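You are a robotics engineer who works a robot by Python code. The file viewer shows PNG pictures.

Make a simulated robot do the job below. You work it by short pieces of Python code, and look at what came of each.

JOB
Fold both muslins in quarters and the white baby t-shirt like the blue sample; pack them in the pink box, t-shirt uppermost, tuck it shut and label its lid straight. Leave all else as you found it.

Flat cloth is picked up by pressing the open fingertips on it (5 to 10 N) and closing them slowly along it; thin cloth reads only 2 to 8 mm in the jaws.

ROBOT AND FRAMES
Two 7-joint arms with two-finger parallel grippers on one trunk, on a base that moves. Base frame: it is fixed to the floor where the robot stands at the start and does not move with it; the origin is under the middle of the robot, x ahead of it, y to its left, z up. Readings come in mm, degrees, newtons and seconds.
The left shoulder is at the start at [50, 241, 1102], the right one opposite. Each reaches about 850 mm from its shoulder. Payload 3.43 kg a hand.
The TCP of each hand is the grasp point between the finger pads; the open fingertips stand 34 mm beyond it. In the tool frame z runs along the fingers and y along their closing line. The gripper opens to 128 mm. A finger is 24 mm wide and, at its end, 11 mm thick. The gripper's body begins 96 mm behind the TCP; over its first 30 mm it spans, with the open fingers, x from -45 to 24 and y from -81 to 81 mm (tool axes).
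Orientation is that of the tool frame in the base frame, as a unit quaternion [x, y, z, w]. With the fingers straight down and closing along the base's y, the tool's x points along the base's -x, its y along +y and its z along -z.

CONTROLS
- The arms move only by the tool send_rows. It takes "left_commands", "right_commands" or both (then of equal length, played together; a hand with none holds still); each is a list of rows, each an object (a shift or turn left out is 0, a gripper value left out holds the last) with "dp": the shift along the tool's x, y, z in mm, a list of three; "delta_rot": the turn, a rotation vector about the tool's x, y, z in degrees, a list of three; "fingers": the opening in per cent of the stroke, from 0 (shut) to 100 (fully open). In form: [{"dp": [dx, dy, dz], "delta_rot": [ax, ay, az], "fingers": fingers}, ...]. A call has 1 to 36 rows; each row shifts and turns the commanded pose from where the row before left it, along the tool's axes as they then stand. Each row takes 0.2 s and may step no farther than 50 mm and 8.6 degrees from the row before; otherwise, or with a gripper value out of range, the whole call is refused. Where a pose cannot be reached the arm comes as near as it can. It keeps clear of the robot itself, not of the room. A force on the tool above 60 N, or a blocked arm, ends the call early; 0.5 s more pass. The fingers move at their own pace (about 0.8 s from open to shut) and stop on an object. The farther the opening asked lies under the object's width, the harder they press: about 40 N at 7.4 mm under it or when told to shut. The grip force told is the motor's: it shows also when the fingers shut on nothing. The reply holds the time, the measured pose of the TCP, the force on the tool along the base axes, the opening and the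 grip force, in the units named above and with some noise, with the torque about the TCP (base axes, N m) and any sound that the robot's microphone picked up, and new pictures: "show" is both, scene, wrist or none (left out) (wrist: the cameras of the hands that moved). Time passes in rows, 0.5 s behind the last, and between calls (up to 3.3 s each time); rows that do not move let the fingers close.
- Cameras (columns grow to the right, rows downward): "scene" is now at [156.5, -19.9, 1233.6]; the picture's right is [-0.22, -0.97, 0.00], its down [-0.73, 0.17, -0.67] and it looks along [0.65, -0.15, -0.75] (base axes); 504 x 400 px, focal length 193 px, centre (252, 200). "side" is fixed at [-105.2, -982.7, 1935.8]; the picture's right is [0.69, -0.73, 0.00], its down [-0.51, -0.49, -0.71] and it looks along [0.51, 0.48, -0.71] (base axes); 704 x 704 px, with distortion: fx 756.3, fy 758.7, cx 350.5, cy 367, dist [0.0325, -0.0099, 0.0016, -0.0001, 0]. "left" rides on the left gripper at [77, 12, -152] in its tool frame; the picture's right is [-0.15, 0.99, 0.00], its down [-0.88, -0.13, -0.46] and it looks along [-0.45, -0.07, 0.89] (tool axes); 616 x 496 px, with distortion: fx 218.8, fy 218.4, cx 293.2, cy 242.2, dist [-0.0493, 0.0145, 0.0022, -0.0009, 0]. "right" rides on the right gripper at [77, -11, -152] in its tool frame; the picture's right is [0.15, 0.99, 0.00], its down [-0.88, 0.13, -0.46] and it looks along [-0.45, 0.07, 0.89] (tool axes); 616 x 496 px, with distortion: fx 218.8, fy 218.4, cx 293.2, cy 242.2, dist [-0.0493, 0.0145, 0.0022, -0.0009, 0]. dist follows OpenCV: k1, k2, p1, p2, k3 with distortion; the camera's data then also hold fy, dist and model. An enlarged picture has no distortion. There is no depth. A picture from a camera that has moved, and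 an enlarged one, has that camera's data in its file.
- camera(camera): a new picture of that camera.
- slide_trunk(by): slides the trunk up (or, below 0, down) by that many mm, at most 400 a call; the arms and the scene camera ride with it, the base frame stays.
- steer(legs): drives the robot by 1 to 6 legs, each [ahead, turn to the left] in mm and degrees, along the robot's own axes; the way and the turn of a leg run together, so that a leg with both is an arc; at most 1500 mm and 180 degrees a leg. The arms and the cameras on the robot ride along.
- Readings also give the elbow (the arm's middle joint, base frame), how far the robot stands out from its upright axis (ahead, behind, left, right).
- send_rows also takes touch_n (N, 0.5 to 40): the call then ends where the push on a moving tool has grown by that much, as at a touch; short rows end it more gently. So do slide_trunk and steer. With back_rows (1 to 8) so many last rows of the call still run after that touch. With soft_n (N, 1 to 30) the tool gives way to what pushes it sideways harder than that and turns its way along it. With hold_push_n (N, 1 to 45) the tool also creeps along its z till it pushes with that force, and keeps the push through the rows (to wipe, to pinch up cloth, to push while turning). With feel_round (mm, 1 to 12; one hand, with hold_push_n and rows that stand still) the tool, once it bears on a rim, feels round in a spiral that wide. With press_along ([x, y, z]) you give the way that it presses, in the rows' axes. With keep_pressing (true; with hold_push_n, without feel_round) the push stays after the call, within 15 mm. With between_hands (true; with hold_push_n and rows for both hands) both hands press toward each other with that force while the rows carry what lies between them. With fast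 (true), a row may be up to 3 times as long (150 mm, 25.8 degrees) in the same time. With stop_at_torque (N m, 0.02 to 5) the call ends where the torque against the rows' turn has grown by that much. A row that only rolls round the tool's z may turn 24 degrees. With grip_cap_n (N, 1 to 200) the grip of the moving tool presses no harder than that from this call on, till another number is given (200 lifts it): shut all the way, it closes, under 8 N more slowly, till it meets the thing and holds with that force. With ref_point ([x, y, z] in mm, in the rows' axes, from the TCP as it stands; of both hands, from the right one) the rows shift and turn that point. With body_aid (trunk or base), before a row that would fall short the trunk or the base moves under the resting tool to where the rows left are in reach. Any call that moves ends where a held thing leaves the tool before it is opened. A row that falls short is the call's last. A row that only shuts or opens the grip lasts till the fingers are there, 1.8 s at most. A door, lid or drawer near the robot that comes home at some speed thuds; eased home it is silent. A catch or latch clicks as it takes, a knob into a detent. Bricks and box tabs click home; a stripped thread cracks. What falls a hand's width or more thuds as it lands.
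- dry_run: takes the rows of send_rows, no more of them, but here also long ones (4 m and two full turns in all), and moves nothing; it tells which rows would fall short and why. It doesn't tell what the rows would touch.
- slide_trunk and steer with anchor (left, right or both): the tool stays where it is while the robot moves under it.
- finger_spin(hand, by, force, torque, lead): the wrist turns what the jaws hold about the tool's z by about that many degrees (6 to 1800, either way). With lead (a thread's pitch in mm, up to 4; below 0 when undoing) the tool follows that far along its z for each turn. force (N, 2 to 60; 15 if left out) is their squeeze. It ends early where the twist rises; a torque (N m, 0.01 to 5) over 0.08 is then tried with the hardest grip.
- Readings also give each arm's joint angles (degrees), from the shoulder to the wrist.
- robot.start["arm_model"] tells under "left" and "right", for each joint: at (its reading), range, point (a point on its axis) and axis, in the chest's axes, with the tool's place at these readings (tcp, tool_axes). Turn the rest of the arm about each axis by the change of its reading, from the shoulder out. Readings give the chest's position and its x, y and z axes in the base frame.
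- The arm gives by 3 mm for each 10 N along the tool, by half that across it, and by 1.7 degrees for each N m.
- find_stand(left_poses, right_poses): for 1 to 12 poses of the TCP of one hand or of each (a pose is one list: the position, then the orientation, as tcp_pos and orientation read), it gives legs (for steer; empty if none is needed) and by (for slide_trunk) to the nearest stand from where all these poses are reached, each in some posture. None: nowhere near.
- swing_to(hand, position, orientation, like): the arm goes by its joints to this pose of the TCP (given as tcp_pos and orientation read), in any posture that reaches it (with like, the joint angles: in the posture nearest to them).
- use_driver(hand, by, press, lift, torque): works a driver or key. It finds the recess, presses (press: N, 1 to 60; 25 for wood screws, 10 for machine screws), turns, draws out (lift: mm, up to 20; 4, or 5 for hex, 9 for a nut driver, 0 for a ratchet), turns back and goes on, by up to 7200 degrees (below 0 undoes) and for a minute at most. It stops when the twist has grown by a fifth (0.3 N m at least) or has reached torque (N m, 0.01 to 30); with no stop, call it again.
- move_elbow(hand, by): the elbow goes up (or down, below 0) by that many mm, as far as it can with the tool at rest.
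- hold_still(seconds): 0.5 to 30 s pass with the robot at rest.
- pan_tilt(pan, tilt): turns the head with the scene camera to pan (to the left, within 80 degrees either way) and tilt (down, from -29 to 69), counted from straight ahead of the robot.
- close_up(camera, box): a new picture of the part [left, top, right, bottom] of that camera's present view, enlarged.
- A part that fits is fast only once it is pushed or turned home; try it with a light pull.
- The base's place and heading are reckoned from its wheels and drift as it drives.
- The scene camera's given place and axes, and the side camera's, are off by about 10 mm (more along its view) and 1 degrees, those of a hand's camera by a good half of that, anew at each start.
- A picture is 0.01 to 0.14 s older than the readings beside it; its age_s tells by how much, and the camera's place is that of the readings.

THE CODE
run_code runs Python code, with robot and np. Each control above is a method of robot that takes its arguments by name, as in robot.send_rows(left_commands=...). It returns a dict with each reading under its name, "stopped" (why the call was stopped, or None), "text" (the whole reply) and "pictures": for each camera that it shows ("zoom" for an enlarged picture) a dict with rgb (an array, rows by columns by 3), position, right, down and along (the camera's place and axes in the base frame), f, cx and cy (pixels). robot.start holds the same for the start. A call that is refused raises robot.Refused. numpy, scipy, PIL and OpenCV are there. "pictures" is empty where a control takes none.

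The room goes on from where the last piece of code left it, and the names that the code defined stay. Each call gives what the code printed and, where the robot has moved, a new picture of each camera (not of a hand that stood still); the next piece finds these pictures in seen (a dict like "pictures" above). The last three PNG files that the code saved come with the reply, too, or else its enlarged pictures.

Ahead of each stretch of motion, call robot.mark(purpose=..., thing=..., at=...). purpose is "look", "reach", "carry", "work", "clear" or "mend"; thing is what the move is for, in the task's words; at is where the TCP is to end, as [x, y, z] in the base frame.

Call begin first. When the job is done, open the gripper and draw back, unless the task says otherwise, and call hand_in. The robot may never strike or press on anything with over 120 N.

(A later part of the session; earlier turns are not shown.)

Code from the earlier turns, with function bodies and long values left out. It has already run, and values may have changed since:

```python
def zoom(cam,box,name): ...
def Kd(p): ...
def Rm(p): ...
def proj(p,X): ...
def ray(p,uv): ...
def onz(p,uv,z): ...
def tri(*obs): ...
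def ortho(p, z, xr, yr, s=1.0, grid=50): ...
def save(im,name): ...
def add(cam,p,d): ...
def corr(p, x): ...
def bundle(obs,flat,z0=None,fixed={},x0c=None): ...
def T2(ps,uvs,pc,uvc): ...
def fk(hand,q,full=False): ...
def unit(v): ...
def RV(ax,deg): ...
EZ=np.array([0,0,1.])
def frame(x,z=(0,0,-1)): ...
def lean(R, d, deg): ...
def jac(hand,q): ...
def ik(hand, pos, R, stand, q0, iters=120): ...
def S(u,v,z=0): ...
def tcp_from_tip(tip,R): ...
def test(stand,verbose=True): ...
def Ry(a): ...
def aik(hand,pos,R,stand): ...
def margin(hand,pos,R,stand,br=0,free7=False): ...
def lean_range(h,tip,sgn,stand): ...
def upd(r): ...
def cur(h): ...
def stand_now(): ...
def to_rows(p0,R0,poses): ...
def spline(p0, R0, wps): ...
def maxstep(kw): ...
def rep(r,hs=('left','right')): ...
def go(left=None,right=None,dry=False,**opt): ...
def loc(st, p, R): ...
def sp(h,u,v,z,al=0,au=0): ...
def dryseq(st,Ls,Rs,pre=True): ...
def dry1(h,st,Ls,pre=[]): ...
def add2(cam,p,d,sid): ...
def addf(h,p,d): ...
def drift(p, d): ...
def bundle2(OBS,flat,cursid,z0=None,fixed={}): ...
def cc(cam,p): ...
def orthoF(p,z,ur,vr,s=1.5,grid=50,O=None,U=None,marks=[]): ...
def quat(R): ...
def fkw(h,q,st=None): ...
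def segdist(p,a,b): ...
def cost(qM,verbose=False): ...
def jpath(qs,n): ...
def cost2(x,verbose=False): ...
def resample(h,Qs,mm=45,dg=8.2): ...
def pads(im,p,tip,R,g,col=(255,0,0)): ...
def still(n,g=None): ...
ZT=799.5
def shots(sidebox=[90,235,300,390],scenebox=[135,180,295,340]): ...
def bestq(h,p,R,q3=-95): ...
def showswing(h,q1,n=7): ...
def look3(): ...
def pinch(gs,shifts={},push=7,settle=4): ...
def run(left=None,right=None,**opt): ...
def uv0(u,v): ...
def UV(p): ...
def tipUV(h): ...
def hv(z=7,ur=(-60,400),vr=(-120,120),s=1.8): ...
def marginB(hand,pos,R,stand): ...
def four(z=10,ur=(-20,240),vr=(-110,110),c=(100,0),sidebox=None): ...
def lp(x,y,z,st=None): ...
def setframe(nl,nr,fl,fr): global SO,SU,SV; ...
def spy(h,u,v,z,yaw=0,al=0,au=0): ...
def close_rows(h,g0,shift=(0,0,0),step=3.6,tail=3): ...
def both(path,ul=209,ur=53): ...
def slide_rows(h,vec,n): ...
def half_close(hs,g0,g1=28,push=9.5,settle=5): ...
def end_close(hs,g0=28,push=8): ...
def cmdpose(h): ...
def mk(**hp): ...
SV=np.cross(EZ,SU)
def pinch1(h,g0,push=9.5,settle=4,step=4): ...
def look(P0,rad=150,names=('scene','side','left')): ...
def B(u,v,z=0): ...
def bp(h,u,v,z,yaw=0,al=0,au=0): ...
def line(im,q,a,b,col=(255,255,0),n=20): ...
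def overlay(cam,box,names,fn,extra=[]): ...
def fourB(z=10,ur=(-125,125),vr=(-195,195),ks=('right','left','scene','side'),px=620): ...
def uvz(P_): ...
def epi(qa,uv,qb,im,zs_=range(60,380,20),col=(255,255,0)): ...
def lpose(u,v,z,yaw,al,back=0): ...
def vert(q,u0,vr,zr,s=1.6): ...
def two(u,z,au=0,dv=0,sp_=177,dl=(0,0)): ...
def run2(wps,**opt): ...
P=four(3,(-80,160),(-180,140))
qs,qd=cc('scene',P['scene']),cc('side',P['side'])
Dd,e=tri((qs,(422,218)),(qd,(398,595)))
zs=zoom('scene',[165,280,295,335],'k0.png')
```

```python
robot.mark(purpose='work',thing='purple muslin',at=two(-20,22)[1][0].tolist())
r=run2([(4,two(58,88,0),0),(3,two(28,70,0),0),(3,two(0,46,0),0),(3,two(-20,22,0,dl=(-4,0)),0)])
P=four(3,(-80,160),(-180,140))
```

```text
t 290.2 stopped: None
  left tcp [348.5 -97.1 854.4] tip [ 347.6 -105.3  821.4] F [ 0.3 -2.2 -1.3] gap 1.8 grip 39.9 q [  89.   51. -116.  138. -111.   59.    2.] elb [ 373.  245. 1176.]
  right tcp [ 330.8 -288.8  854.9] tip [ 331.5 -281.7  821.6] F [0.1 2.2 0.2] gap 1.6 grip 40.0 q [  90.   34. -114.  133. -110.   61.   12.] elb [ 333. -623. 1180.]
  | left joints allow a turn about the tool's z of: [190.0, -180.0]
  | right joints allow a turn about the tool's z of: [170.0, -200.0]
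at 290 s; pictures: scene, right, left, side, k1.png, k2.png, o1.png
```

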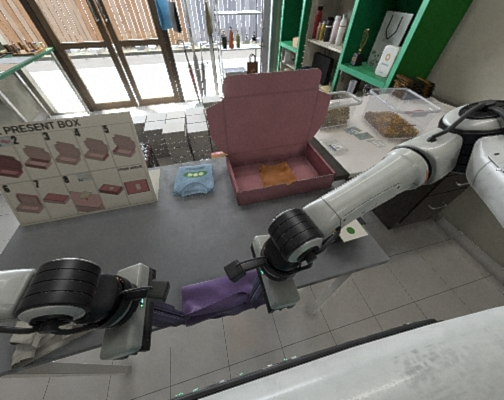

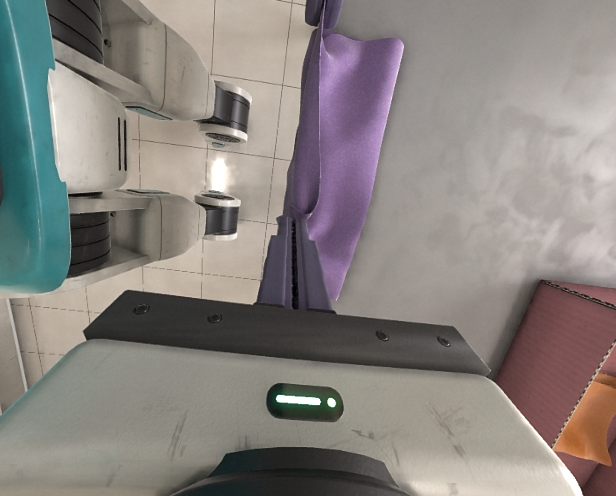

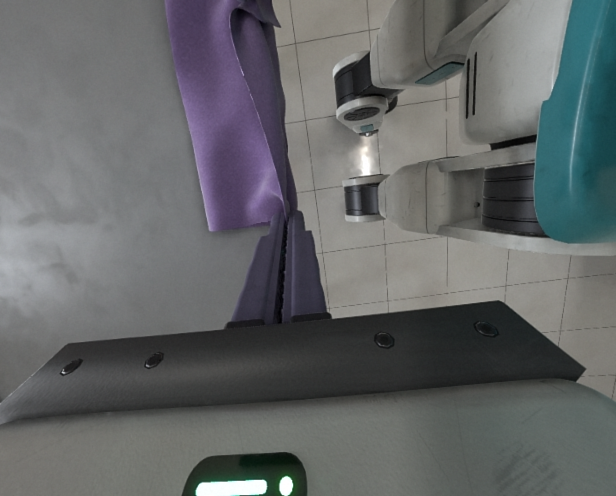

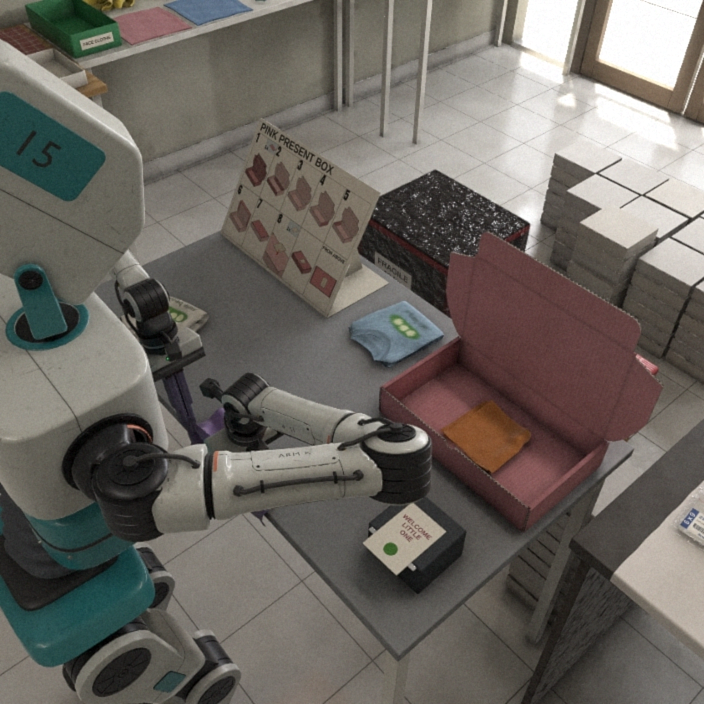

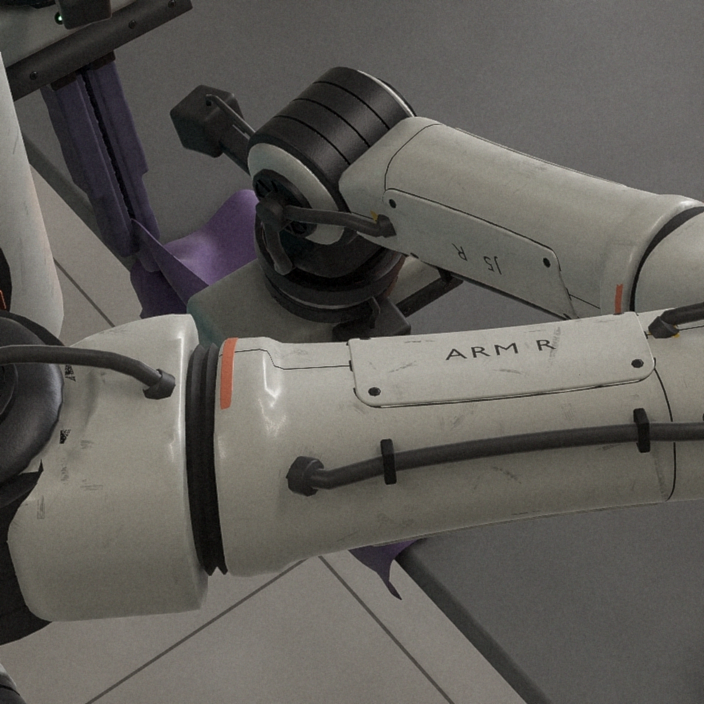

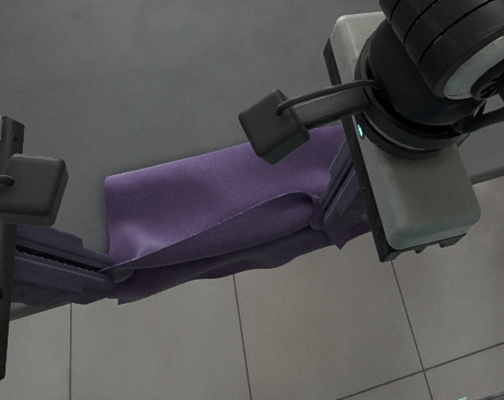

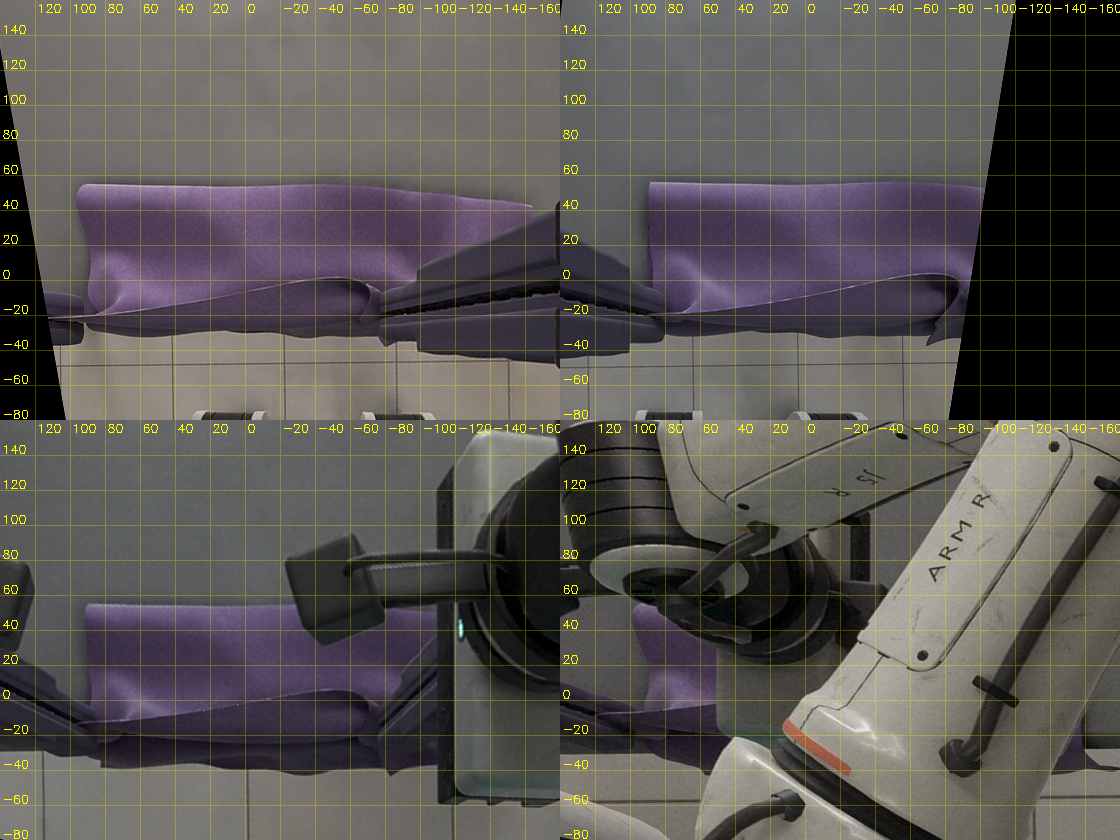

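```python
robot.mark(purpose='clear',thing='purple muslin',at=sp('right',-24,-86,60,-12,3)[0].tolist())
r=run(right=[(4,*sp('right',-29,-86,23,-12,0),20),(4,*sp('right',-26,-86,62,-12,3),24)])
P=four(3,(-80,160),(-180,140))
```

```text
t 292.6 stopped: None
  right tcp [ 328.5 -288.1  894.8] tip [ 327.6 -280.9  861.6] F [-0.6  0.3  1. ] gap 23.7 grip 0.1 q [  96.   35. -110.  134.  -97.   63.    9.] elb [ 330. -627. 1206.]
  | right joints allow a turn about the tool's z of: [160.0, -180.0]
at 294 s; pictures: scene, right, side, k1.png, k2.png, o1.png
```

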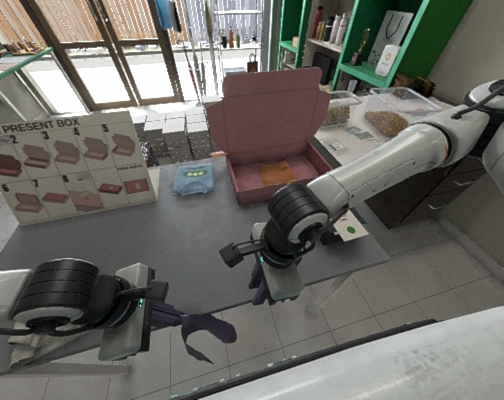

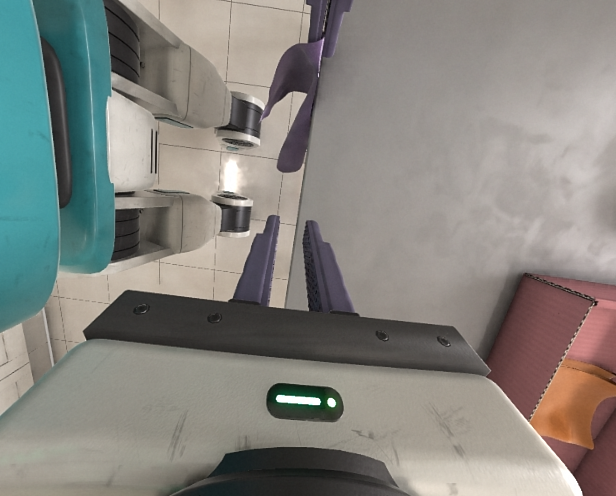

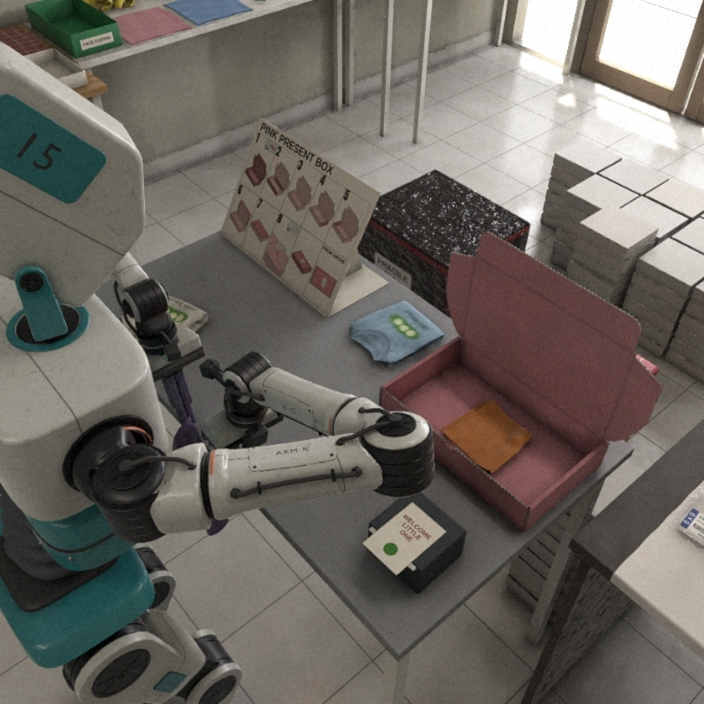

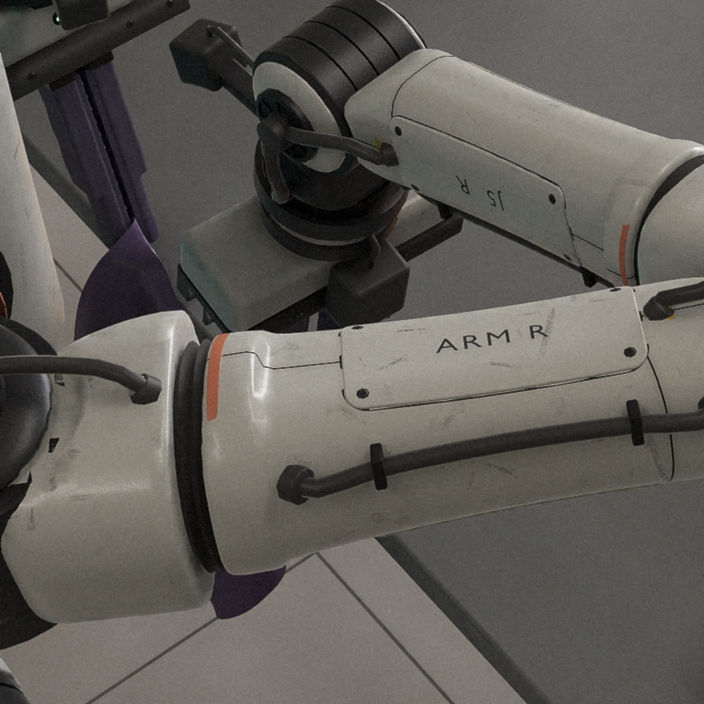

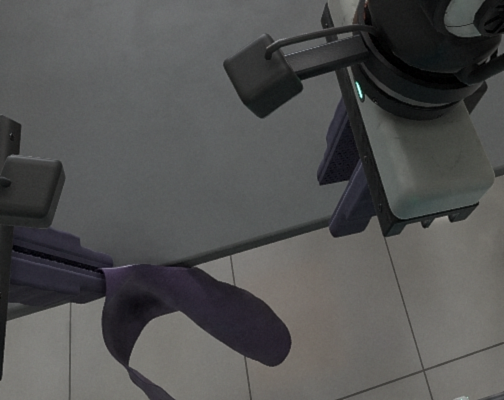

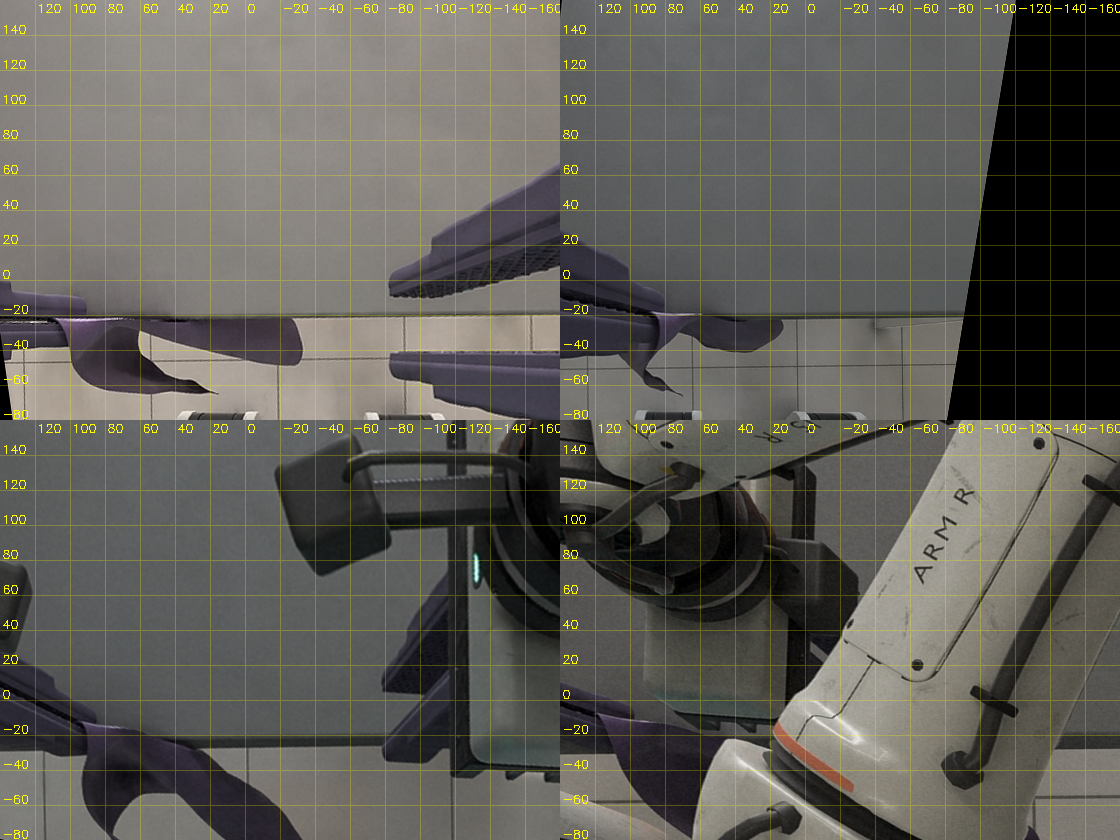

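```python
def rpose(u,v,z,yaw,al,back=0):
    R=RV(EZ,yaw)@lean(frame(SV),SV,-al); return tcp_from_tip(S(u,v,z)-back*R[:,2],R),R
robot.mark(purpose='mend',thing='purple muslin',at=sp('left',115,55,385,0)[0].tolist())
r=run(left=[(7,*sp('left',-36,85,200,10,10),0),(7,*sp('left',-10,70,375,4,8),0),(5,*sp('left',85,58,388,0,0),0),(4,*sp('left',115,55,385,0),0)],
      right=[(7,*rpose(30,-140,150,-4,30),32),(7,*rpose(90,-130,190,-8,50),32),(9,*rpose(100,-110,205,-10,56),32)])
zs=zoom('scene',[90,120,260,255],'k0.png'); save(np.clip(zs['rgb']*1.6,0,255).astype(np.uint8),'k0.png')
zr=zoom('right',[160,0,440,260],'k1.png')
zl=zoom('left',[210,140,370,269],'k2.png')
```

```text
t 298.9 stopped: None
  left tcp [ 482.5 -155.7 1218. ] tip [ 482.5 -155.6 1184. ] F [ 0.1 -1.  -2.3] gap 1.8 grip 39.8 q [128.  22. -93.  85. -55. 104. -24.] elb [ 380.  113. 1369.]
  right tcp [ 441.3 -344.5 1023.6] tip [ 449.2 -317.5 1004.5] F [-0.8  1.6  0.4] gap 31.7 grip 0.1 q [ 89.  72. -95. 125. -57.  38. -47.] elb [ 168. -737. 1183.]
  | left joints allow a turn about the tool's z of: [150.0, -220.0]
  | right joints allow a turn about the tool's z of: [250.0, -130.0]
at 300 s; pictures: scene, right, left, side, k0.png, k1.png, k2.png
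```

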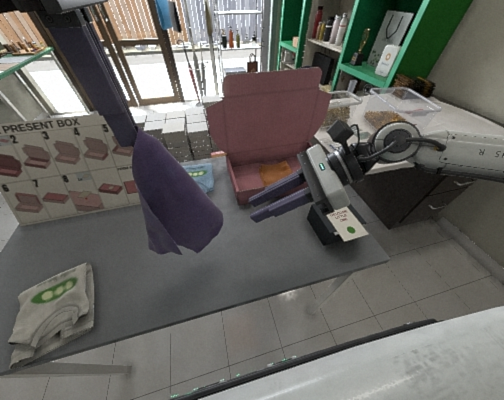

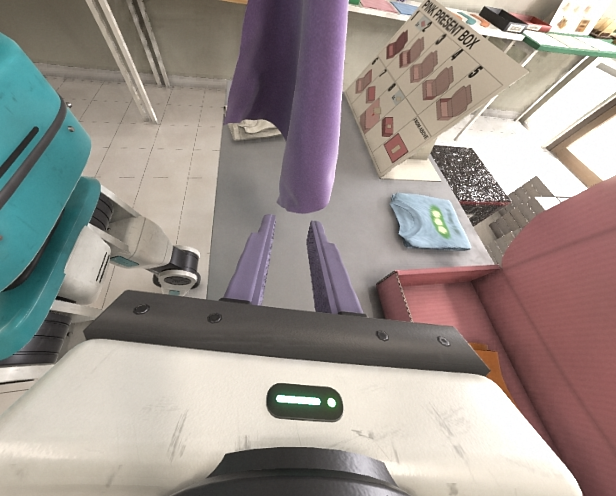

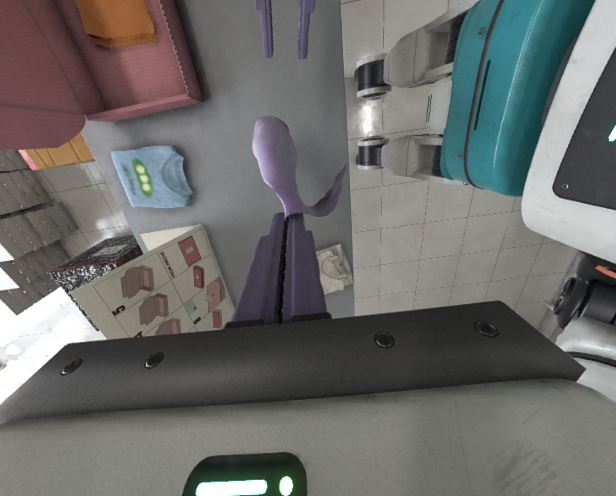

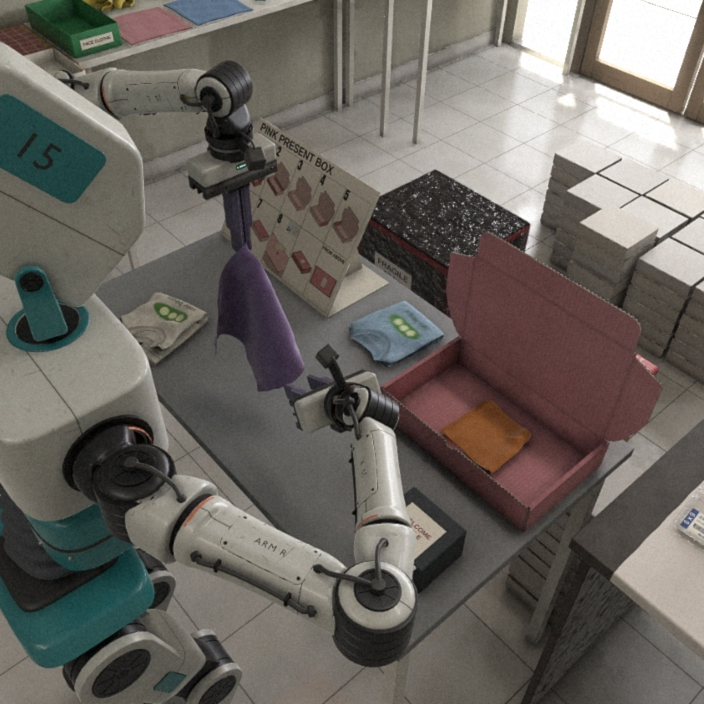

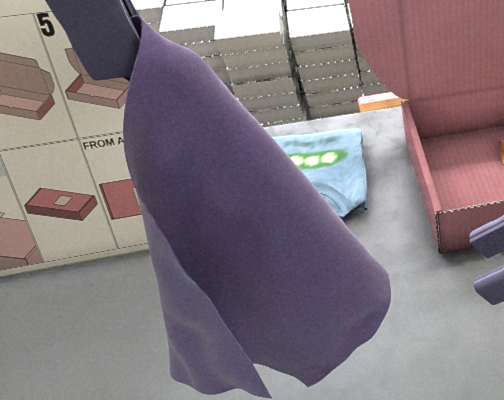

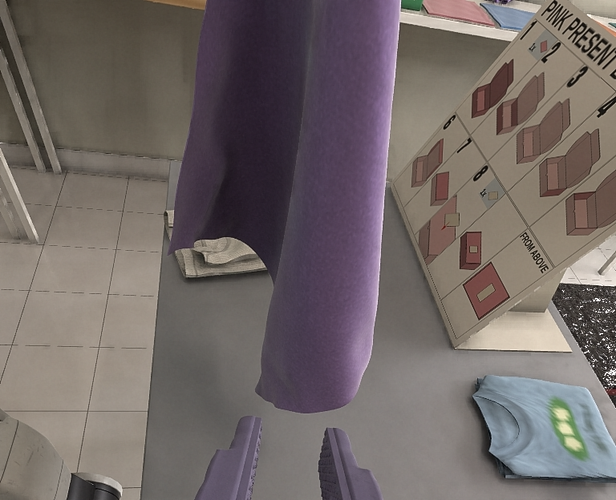

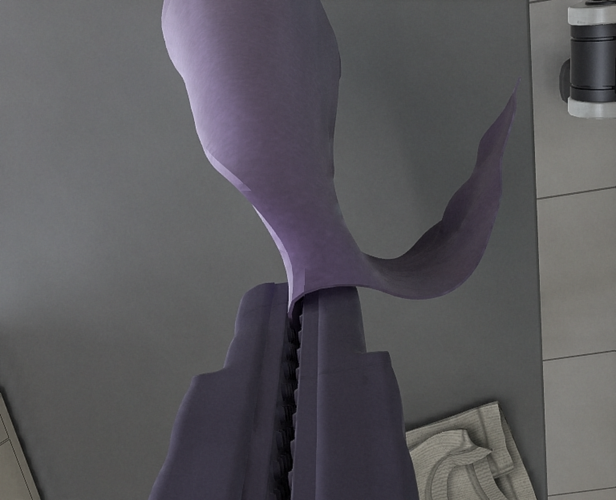

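```python
qs,qr,ql=cc('scene',zs),cc('right',zr),cc('left',zl)
Ac,e=tri((qs,(271,398)),(qr,(169,256)),(ql,(516,87))); print(uvz(Ac),e)
zd=zoom('side',[185,235,325,400],'k1.png'); qd=cc('side',zd)
zr2=zoom('right',[205,40,325,137],'k2.png'); qr2=cc('right',zr2)
zs2=zoom('scene',[130,185,230,265],'k0.png'); qs2=cc('scene',zs2)
im=np.clip(zs2['rgb']*1.6,0,255).astype(np.uint8); im2=np.clip(zd['rgb']*1.5,0,255).astype(np.uint8); im3=zr2['rgb'].copy()
for uv,col in (((484,140),(255,255,0)),((447,205),(0,255,255)),((500,190),(255,0,0))):
    epi(ql,uv,qs2,im,range(140,320,20),col); epi(ql,uv,qd,im2,range(140,320,20),col); epi(ql,uv,qr2,im3,range(140,320,20),col)
    print(uv,[uvz(onz(ql,uv,ZT+z_)).round().tolist() for z_ in (160,200,240,280)])
save(im,'k0.png'); save(im2,'k1.png'); save(im3,'k2.png')
```

```text
[ 30.9  35.5 206.4] [1.447200347449884, 0.6315878421738195, 1.0385827816020152]
(484, 140) [[37.0, 63.0, 160.0], [44.0, 55.0, 200.0], [50.0, 47.0, 240.0], [57.0, 39.0, 280.0]]
(447, 205) [[56.0, 91.0, 160.0], [61.0, 80.0, 200.0], [66.0, 69.0, 240.0], [71.0, 58.0, 280.0]]
(500, 190) [[31.0, 87.0, 160.0], [38.0, 77.0, 200.0], [45.0, 66.0, 240.0], [53.0, 56.0, 280.0]]
at 302 s; pictures: k0.png, k1.png, k2.png
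```

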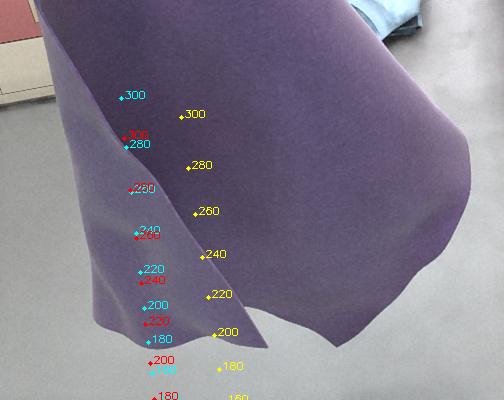

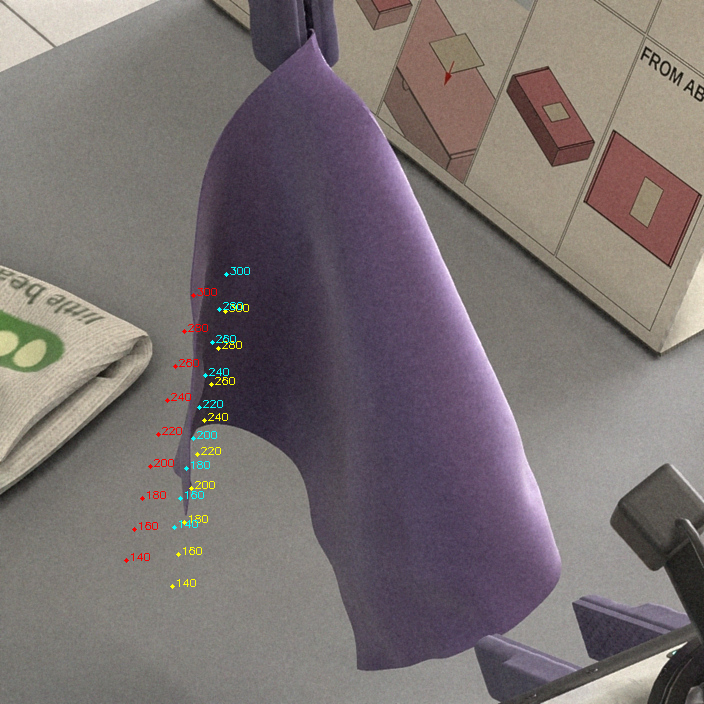

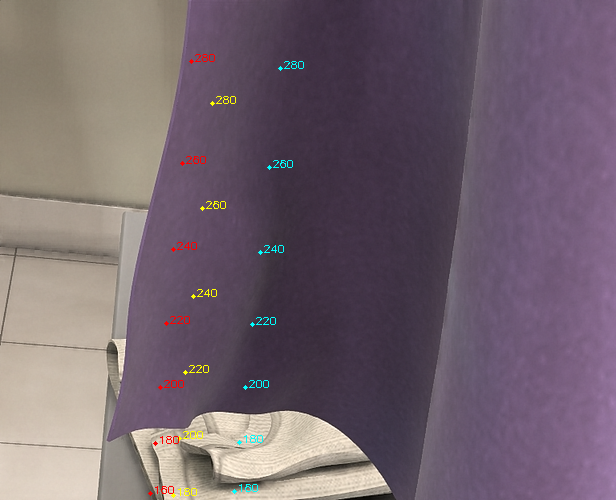

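```python
robot.mark(purpose='reach',thing='purple muslin',at=rpose(115,38,208,-4,58,85)[0].tolist())
L=[]
for k in range(1,11):
    s_=0.5-0.5*np.cos(np.pi*k/10); L.append((1,*spy('left',115+60*s_,55+20*s_,385,30*s_),0))
r=run(left=L,right=[(10,*rpose(115,38,208,-4,58,85),36)])
zs=zoom('scene',[110,120,260,240],'k0.png'); save(np.clip(zs['rgb']*1.6,0,255).astype(np.uint8),'k0.png')
zr=zoom('right',[190,50,430,250],'k1.png')
zd=zoom('side',[205,235,345,400],'k2.png')
```

```text
t 304.3 stopped: None
  left tcp [ 543.5 -141.2 1217.9] tip [ 543.5 -141.2 1183.9] F [-0.4 -0.6 -0.7] gap 1.6 grip 39.8 q [ 128.   19. -100.   71.  -57.  104.   -6.] elb [ 384.   99. 1368.]
  right tcp [ 462.6 -271.6 1070.3] tip [ 467.6 -243.3 1052.2] F [0.  0.9 0.1] gap 35.6 grip 0.1 q [ 96.  56. -94. 119. -53.  39. -42.] elb [ 242. -705. 1202.]
  | left joints allow a turn about the tool's z of: [170.0, -200.0]
  | right joints allow a turn about the tool's z of: [270.0, -140.0]
at 305 s; pictures: scene, right, left, side, k0.png, k1.png, k2.png
```

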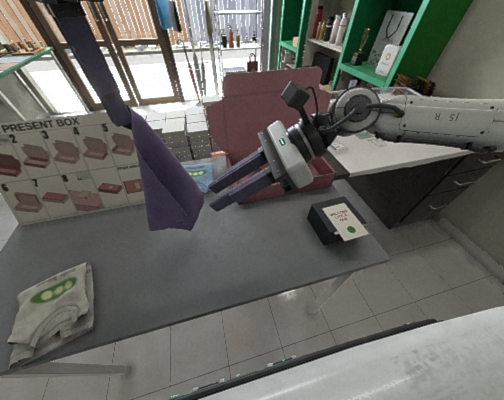

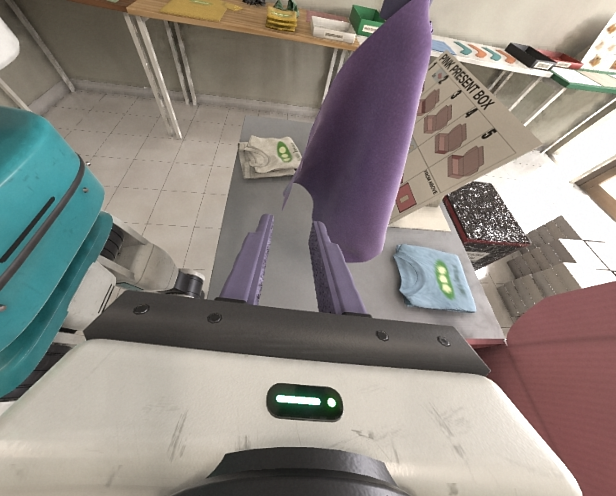

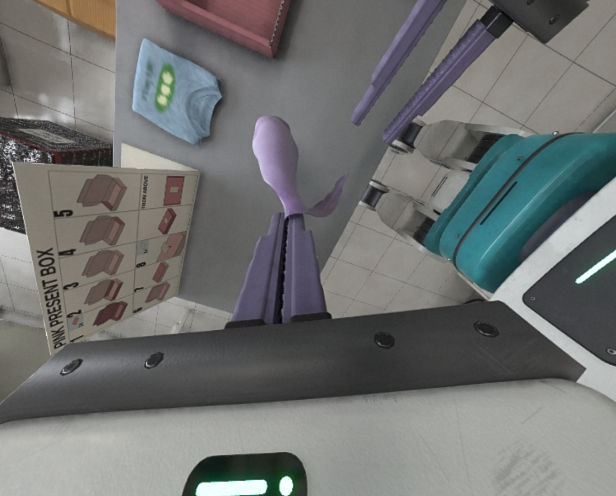

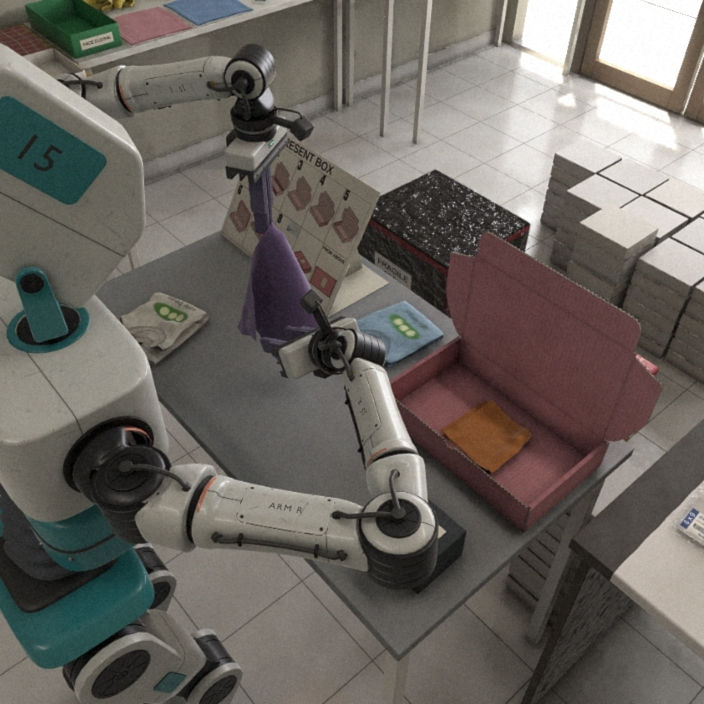

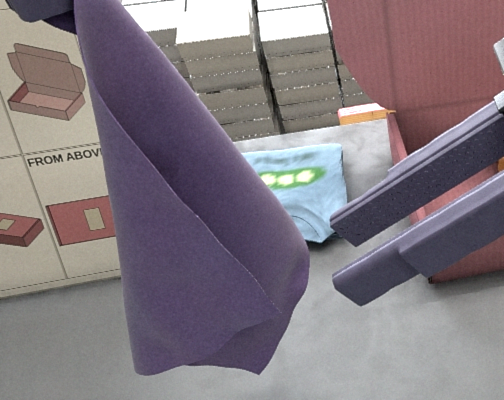

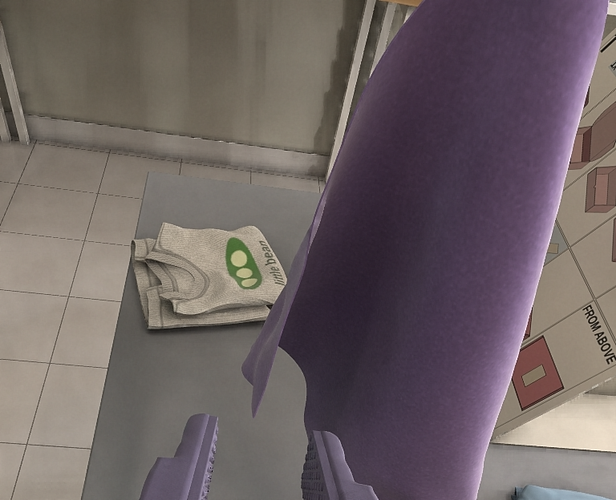

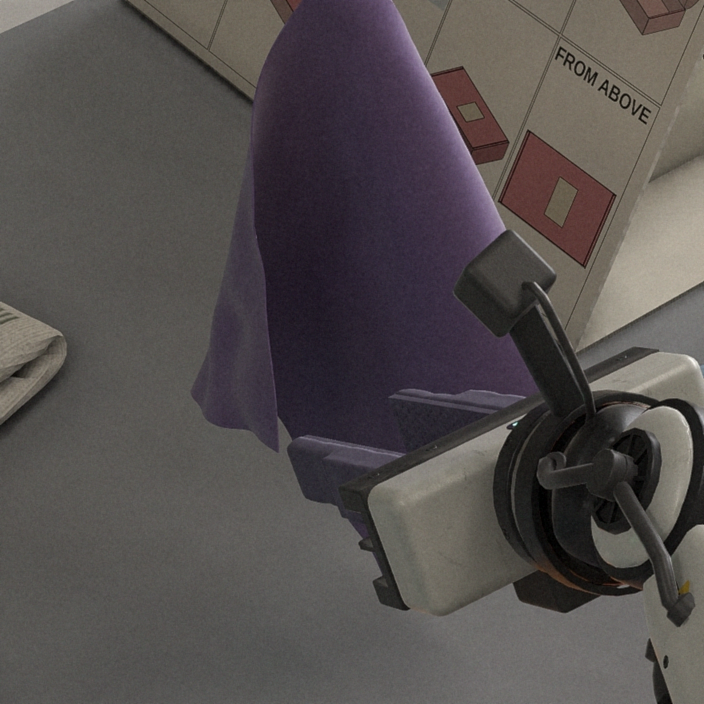

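```python
qs,qr,qd=cc('scene',zs),cc('right',zr),cc('side',zd)
Ac,e=tri((qs,(280,315)),(qr,(253,418)),(qd,(277,452))); print(uvz(Ac),e)
Ac2,e=tri((qs,(280,315)),(qr,(253,418))); print(uvz(Ac2),e)
E2,e=tri((qs,(195,215)),(qd,(259,238))); print(uvz(E2),e)
im=zr['rgb'].copy()
epi(qs,(240,262),qr,im,range(200,280,10)); epi(qs,(240,332),qr,im,range(170,240,10),(0,255,255)); save(im,'k0.png')
for z_ in (230,240,250): print(uvz(onz(qs,(240,262),ZT+z_)))
for z_ in (190,200,210): print(uvz(onz(qs,(240,332),ZT+z_)))
print(tipUV('right'))
```

```text
[106.6  11.7 215.4] [1.958050832663255, 3.47891422343613, 4.824783596847943]
[109.6  11.  214.4] [0.9866798530704864, 0.9866798530703925]
[116.5  35.4 301.4] [4.31090320358845, 4.31090320358831]
[143.4  29.3 230. ]
[133.5  26.8 240. ]
[123.5  24.2 250. ]
[121.2  40.1 190. ]
[113.1  37.5 200. ]
[105.1  35.  210. ]
[110.2 -33.9 252.7]
at 305 s; pictures: k0.png
```

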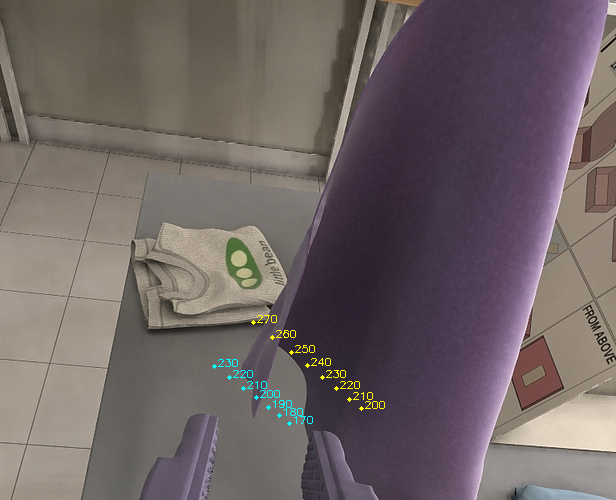

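```python
pg,Rg=rpose(113,35,211,-4,58)
robot.mark(purpose='reach',thing='purple muslin',at=pg.tolist())
r=run(right=[(7,pg,Rg,34)])
zs=zoom('scene',[130,160,250,255],'k0.png'); save(np.clip(zs['rgb']*1.6,0,255).astype(np.uint8),'k0.png')
zr=zoom('right',[220,140,380,270],'k1.png')
zl=zoom('left',[280,120,400,217],'k2.png')
```

```text
t 306.9 stopped: None
  right tcp [ 472.4 -202.9 1028.2] tip [ 477.3 -174.4 1010.3] F [-1.2  0.4  0.3] gap 35.6 grip 0.0 q [  93.   44. -101.  116.  -64.   26.  -33.] elb [ 298. -663. 1199.]
  | right joints allow a turn about the tool's z of: [300.0, -140.0]
at 307 s; pictures: scene, right, side, k0.png, k1.png, k2.png
```

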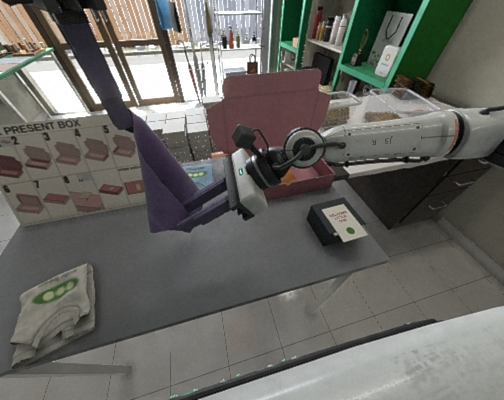

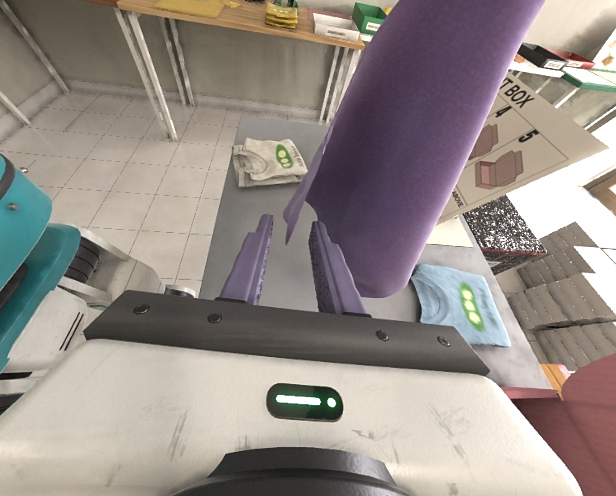

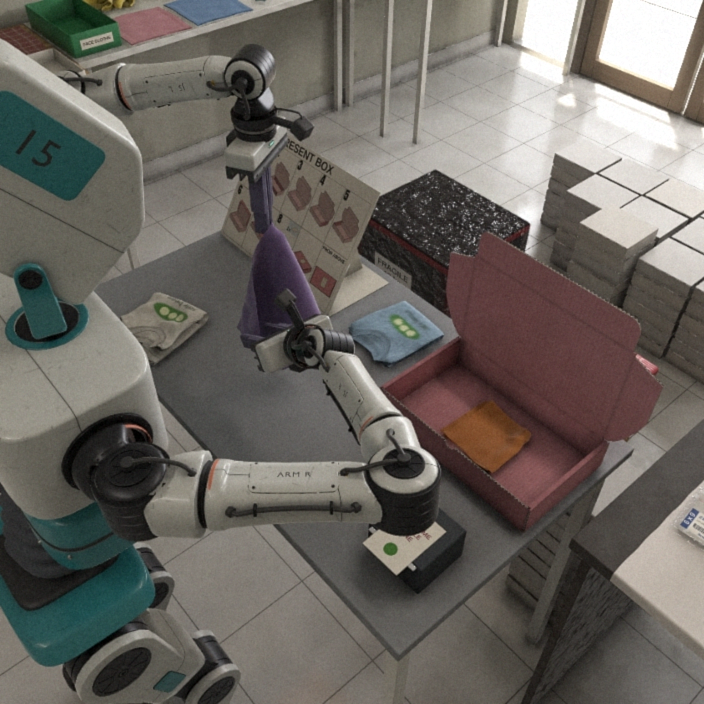

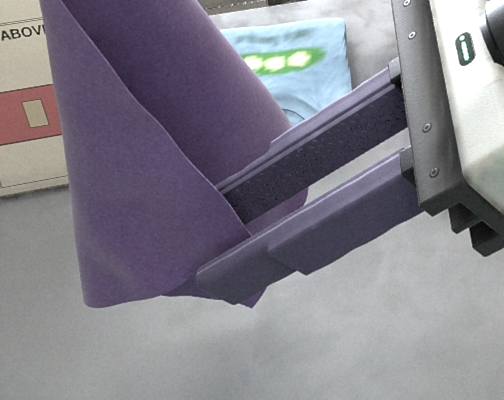

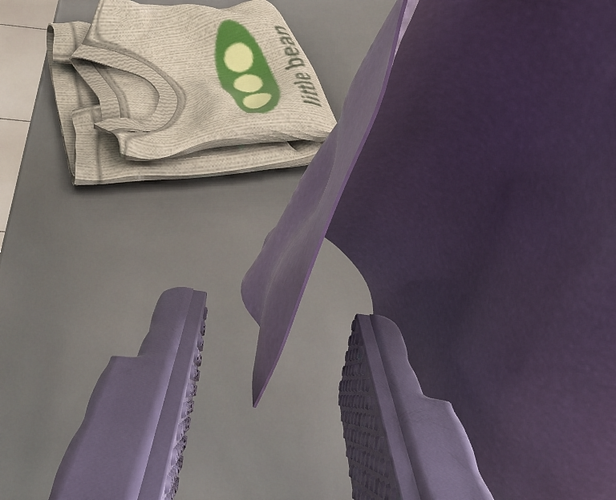

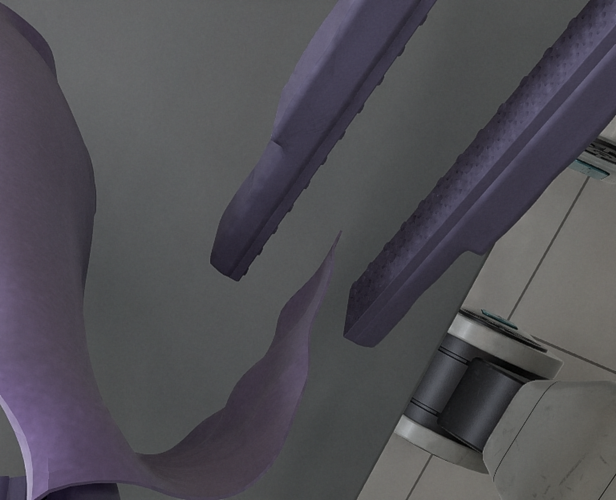

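```python
robot.mark(purpose='work',thing='purple muslin',at=rpose(120,-100,300,0,4)[0].tolist())
r=upd(robot.send_rows(right_commands=still(1,0)+still(2))); rep(r,['right'])
if r['right_finger_gap']>0.5:
    L=[(5,*spy('left',155,88,372,20,1),0),(5,*spy('left',135,100,340,10,2),0),(7,*spy('left',120,105,300,0,4),0)]
    Rr=[(5,*rpose(115,-25,222,-3,46),0),(5,*rpose(118,-78,255,-2,28),0),(7,*rpose(120,-100,300,0,4),0)]
    r=run(left=L,right=Rr)
    zs=zoom('scene',[115,150,285,285],'k0.png'); qs=cc('scene',zs); save(np.clip(zs['rgb']*1.7,0,255).astype(np.uint8),'k0.png')
    zd=zoom('side',[215,250,375,430],'k1.png'); qd=cc('side',zd)
    save(np.hstack([vert(qs,120,(-160,160),(30,340)),vert(qd,120,(-160,160),(30,340))]),'k2.png')
```

```text
t 308.2 stopped: None
  right tcp [ 472.3 -203.3 1029.2] tip [ 477.2 -174.8 1011.3] F [-1.3  0.5  0.5] gap 1.8 grip 39.7 q [  93.   44. -101.  116.  -64.   27.  -33.] elb [ 298. -663. 1199.]
  | right joints allow a turn about the tool's z of: [300.0, -140.0]
t 312.1 stopped: None
  left tcp [ 491.8 -103.9 1133.8] tip [ 491.4 -106.3 1099.9] F [ 0.7 -0.7  0.7] gap 1.6 grip 39.7 q [120.  37. -96. 101. -62.  94. -25.] elb [ 381.  187. 1320.]
  right tcp [ 470.3 -312.1 1133.5] tip [ 470.5 -310.  1099.6] F [0.1 0.1 1.6] gap 1.8 grip 40.0 q [ 126.   25. -103.   96.  -56.   87.  -24.] elb [ 305. -579. 1358.]
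  | left joints allow a turn about the tool's z of: [150.0, -220.0]
  | right joints allow a turn about the tool's z of: [220.0, -160.0]
at 313 s; pictures: scene, right, left, side, k0.png, k1.png, k2.png
```

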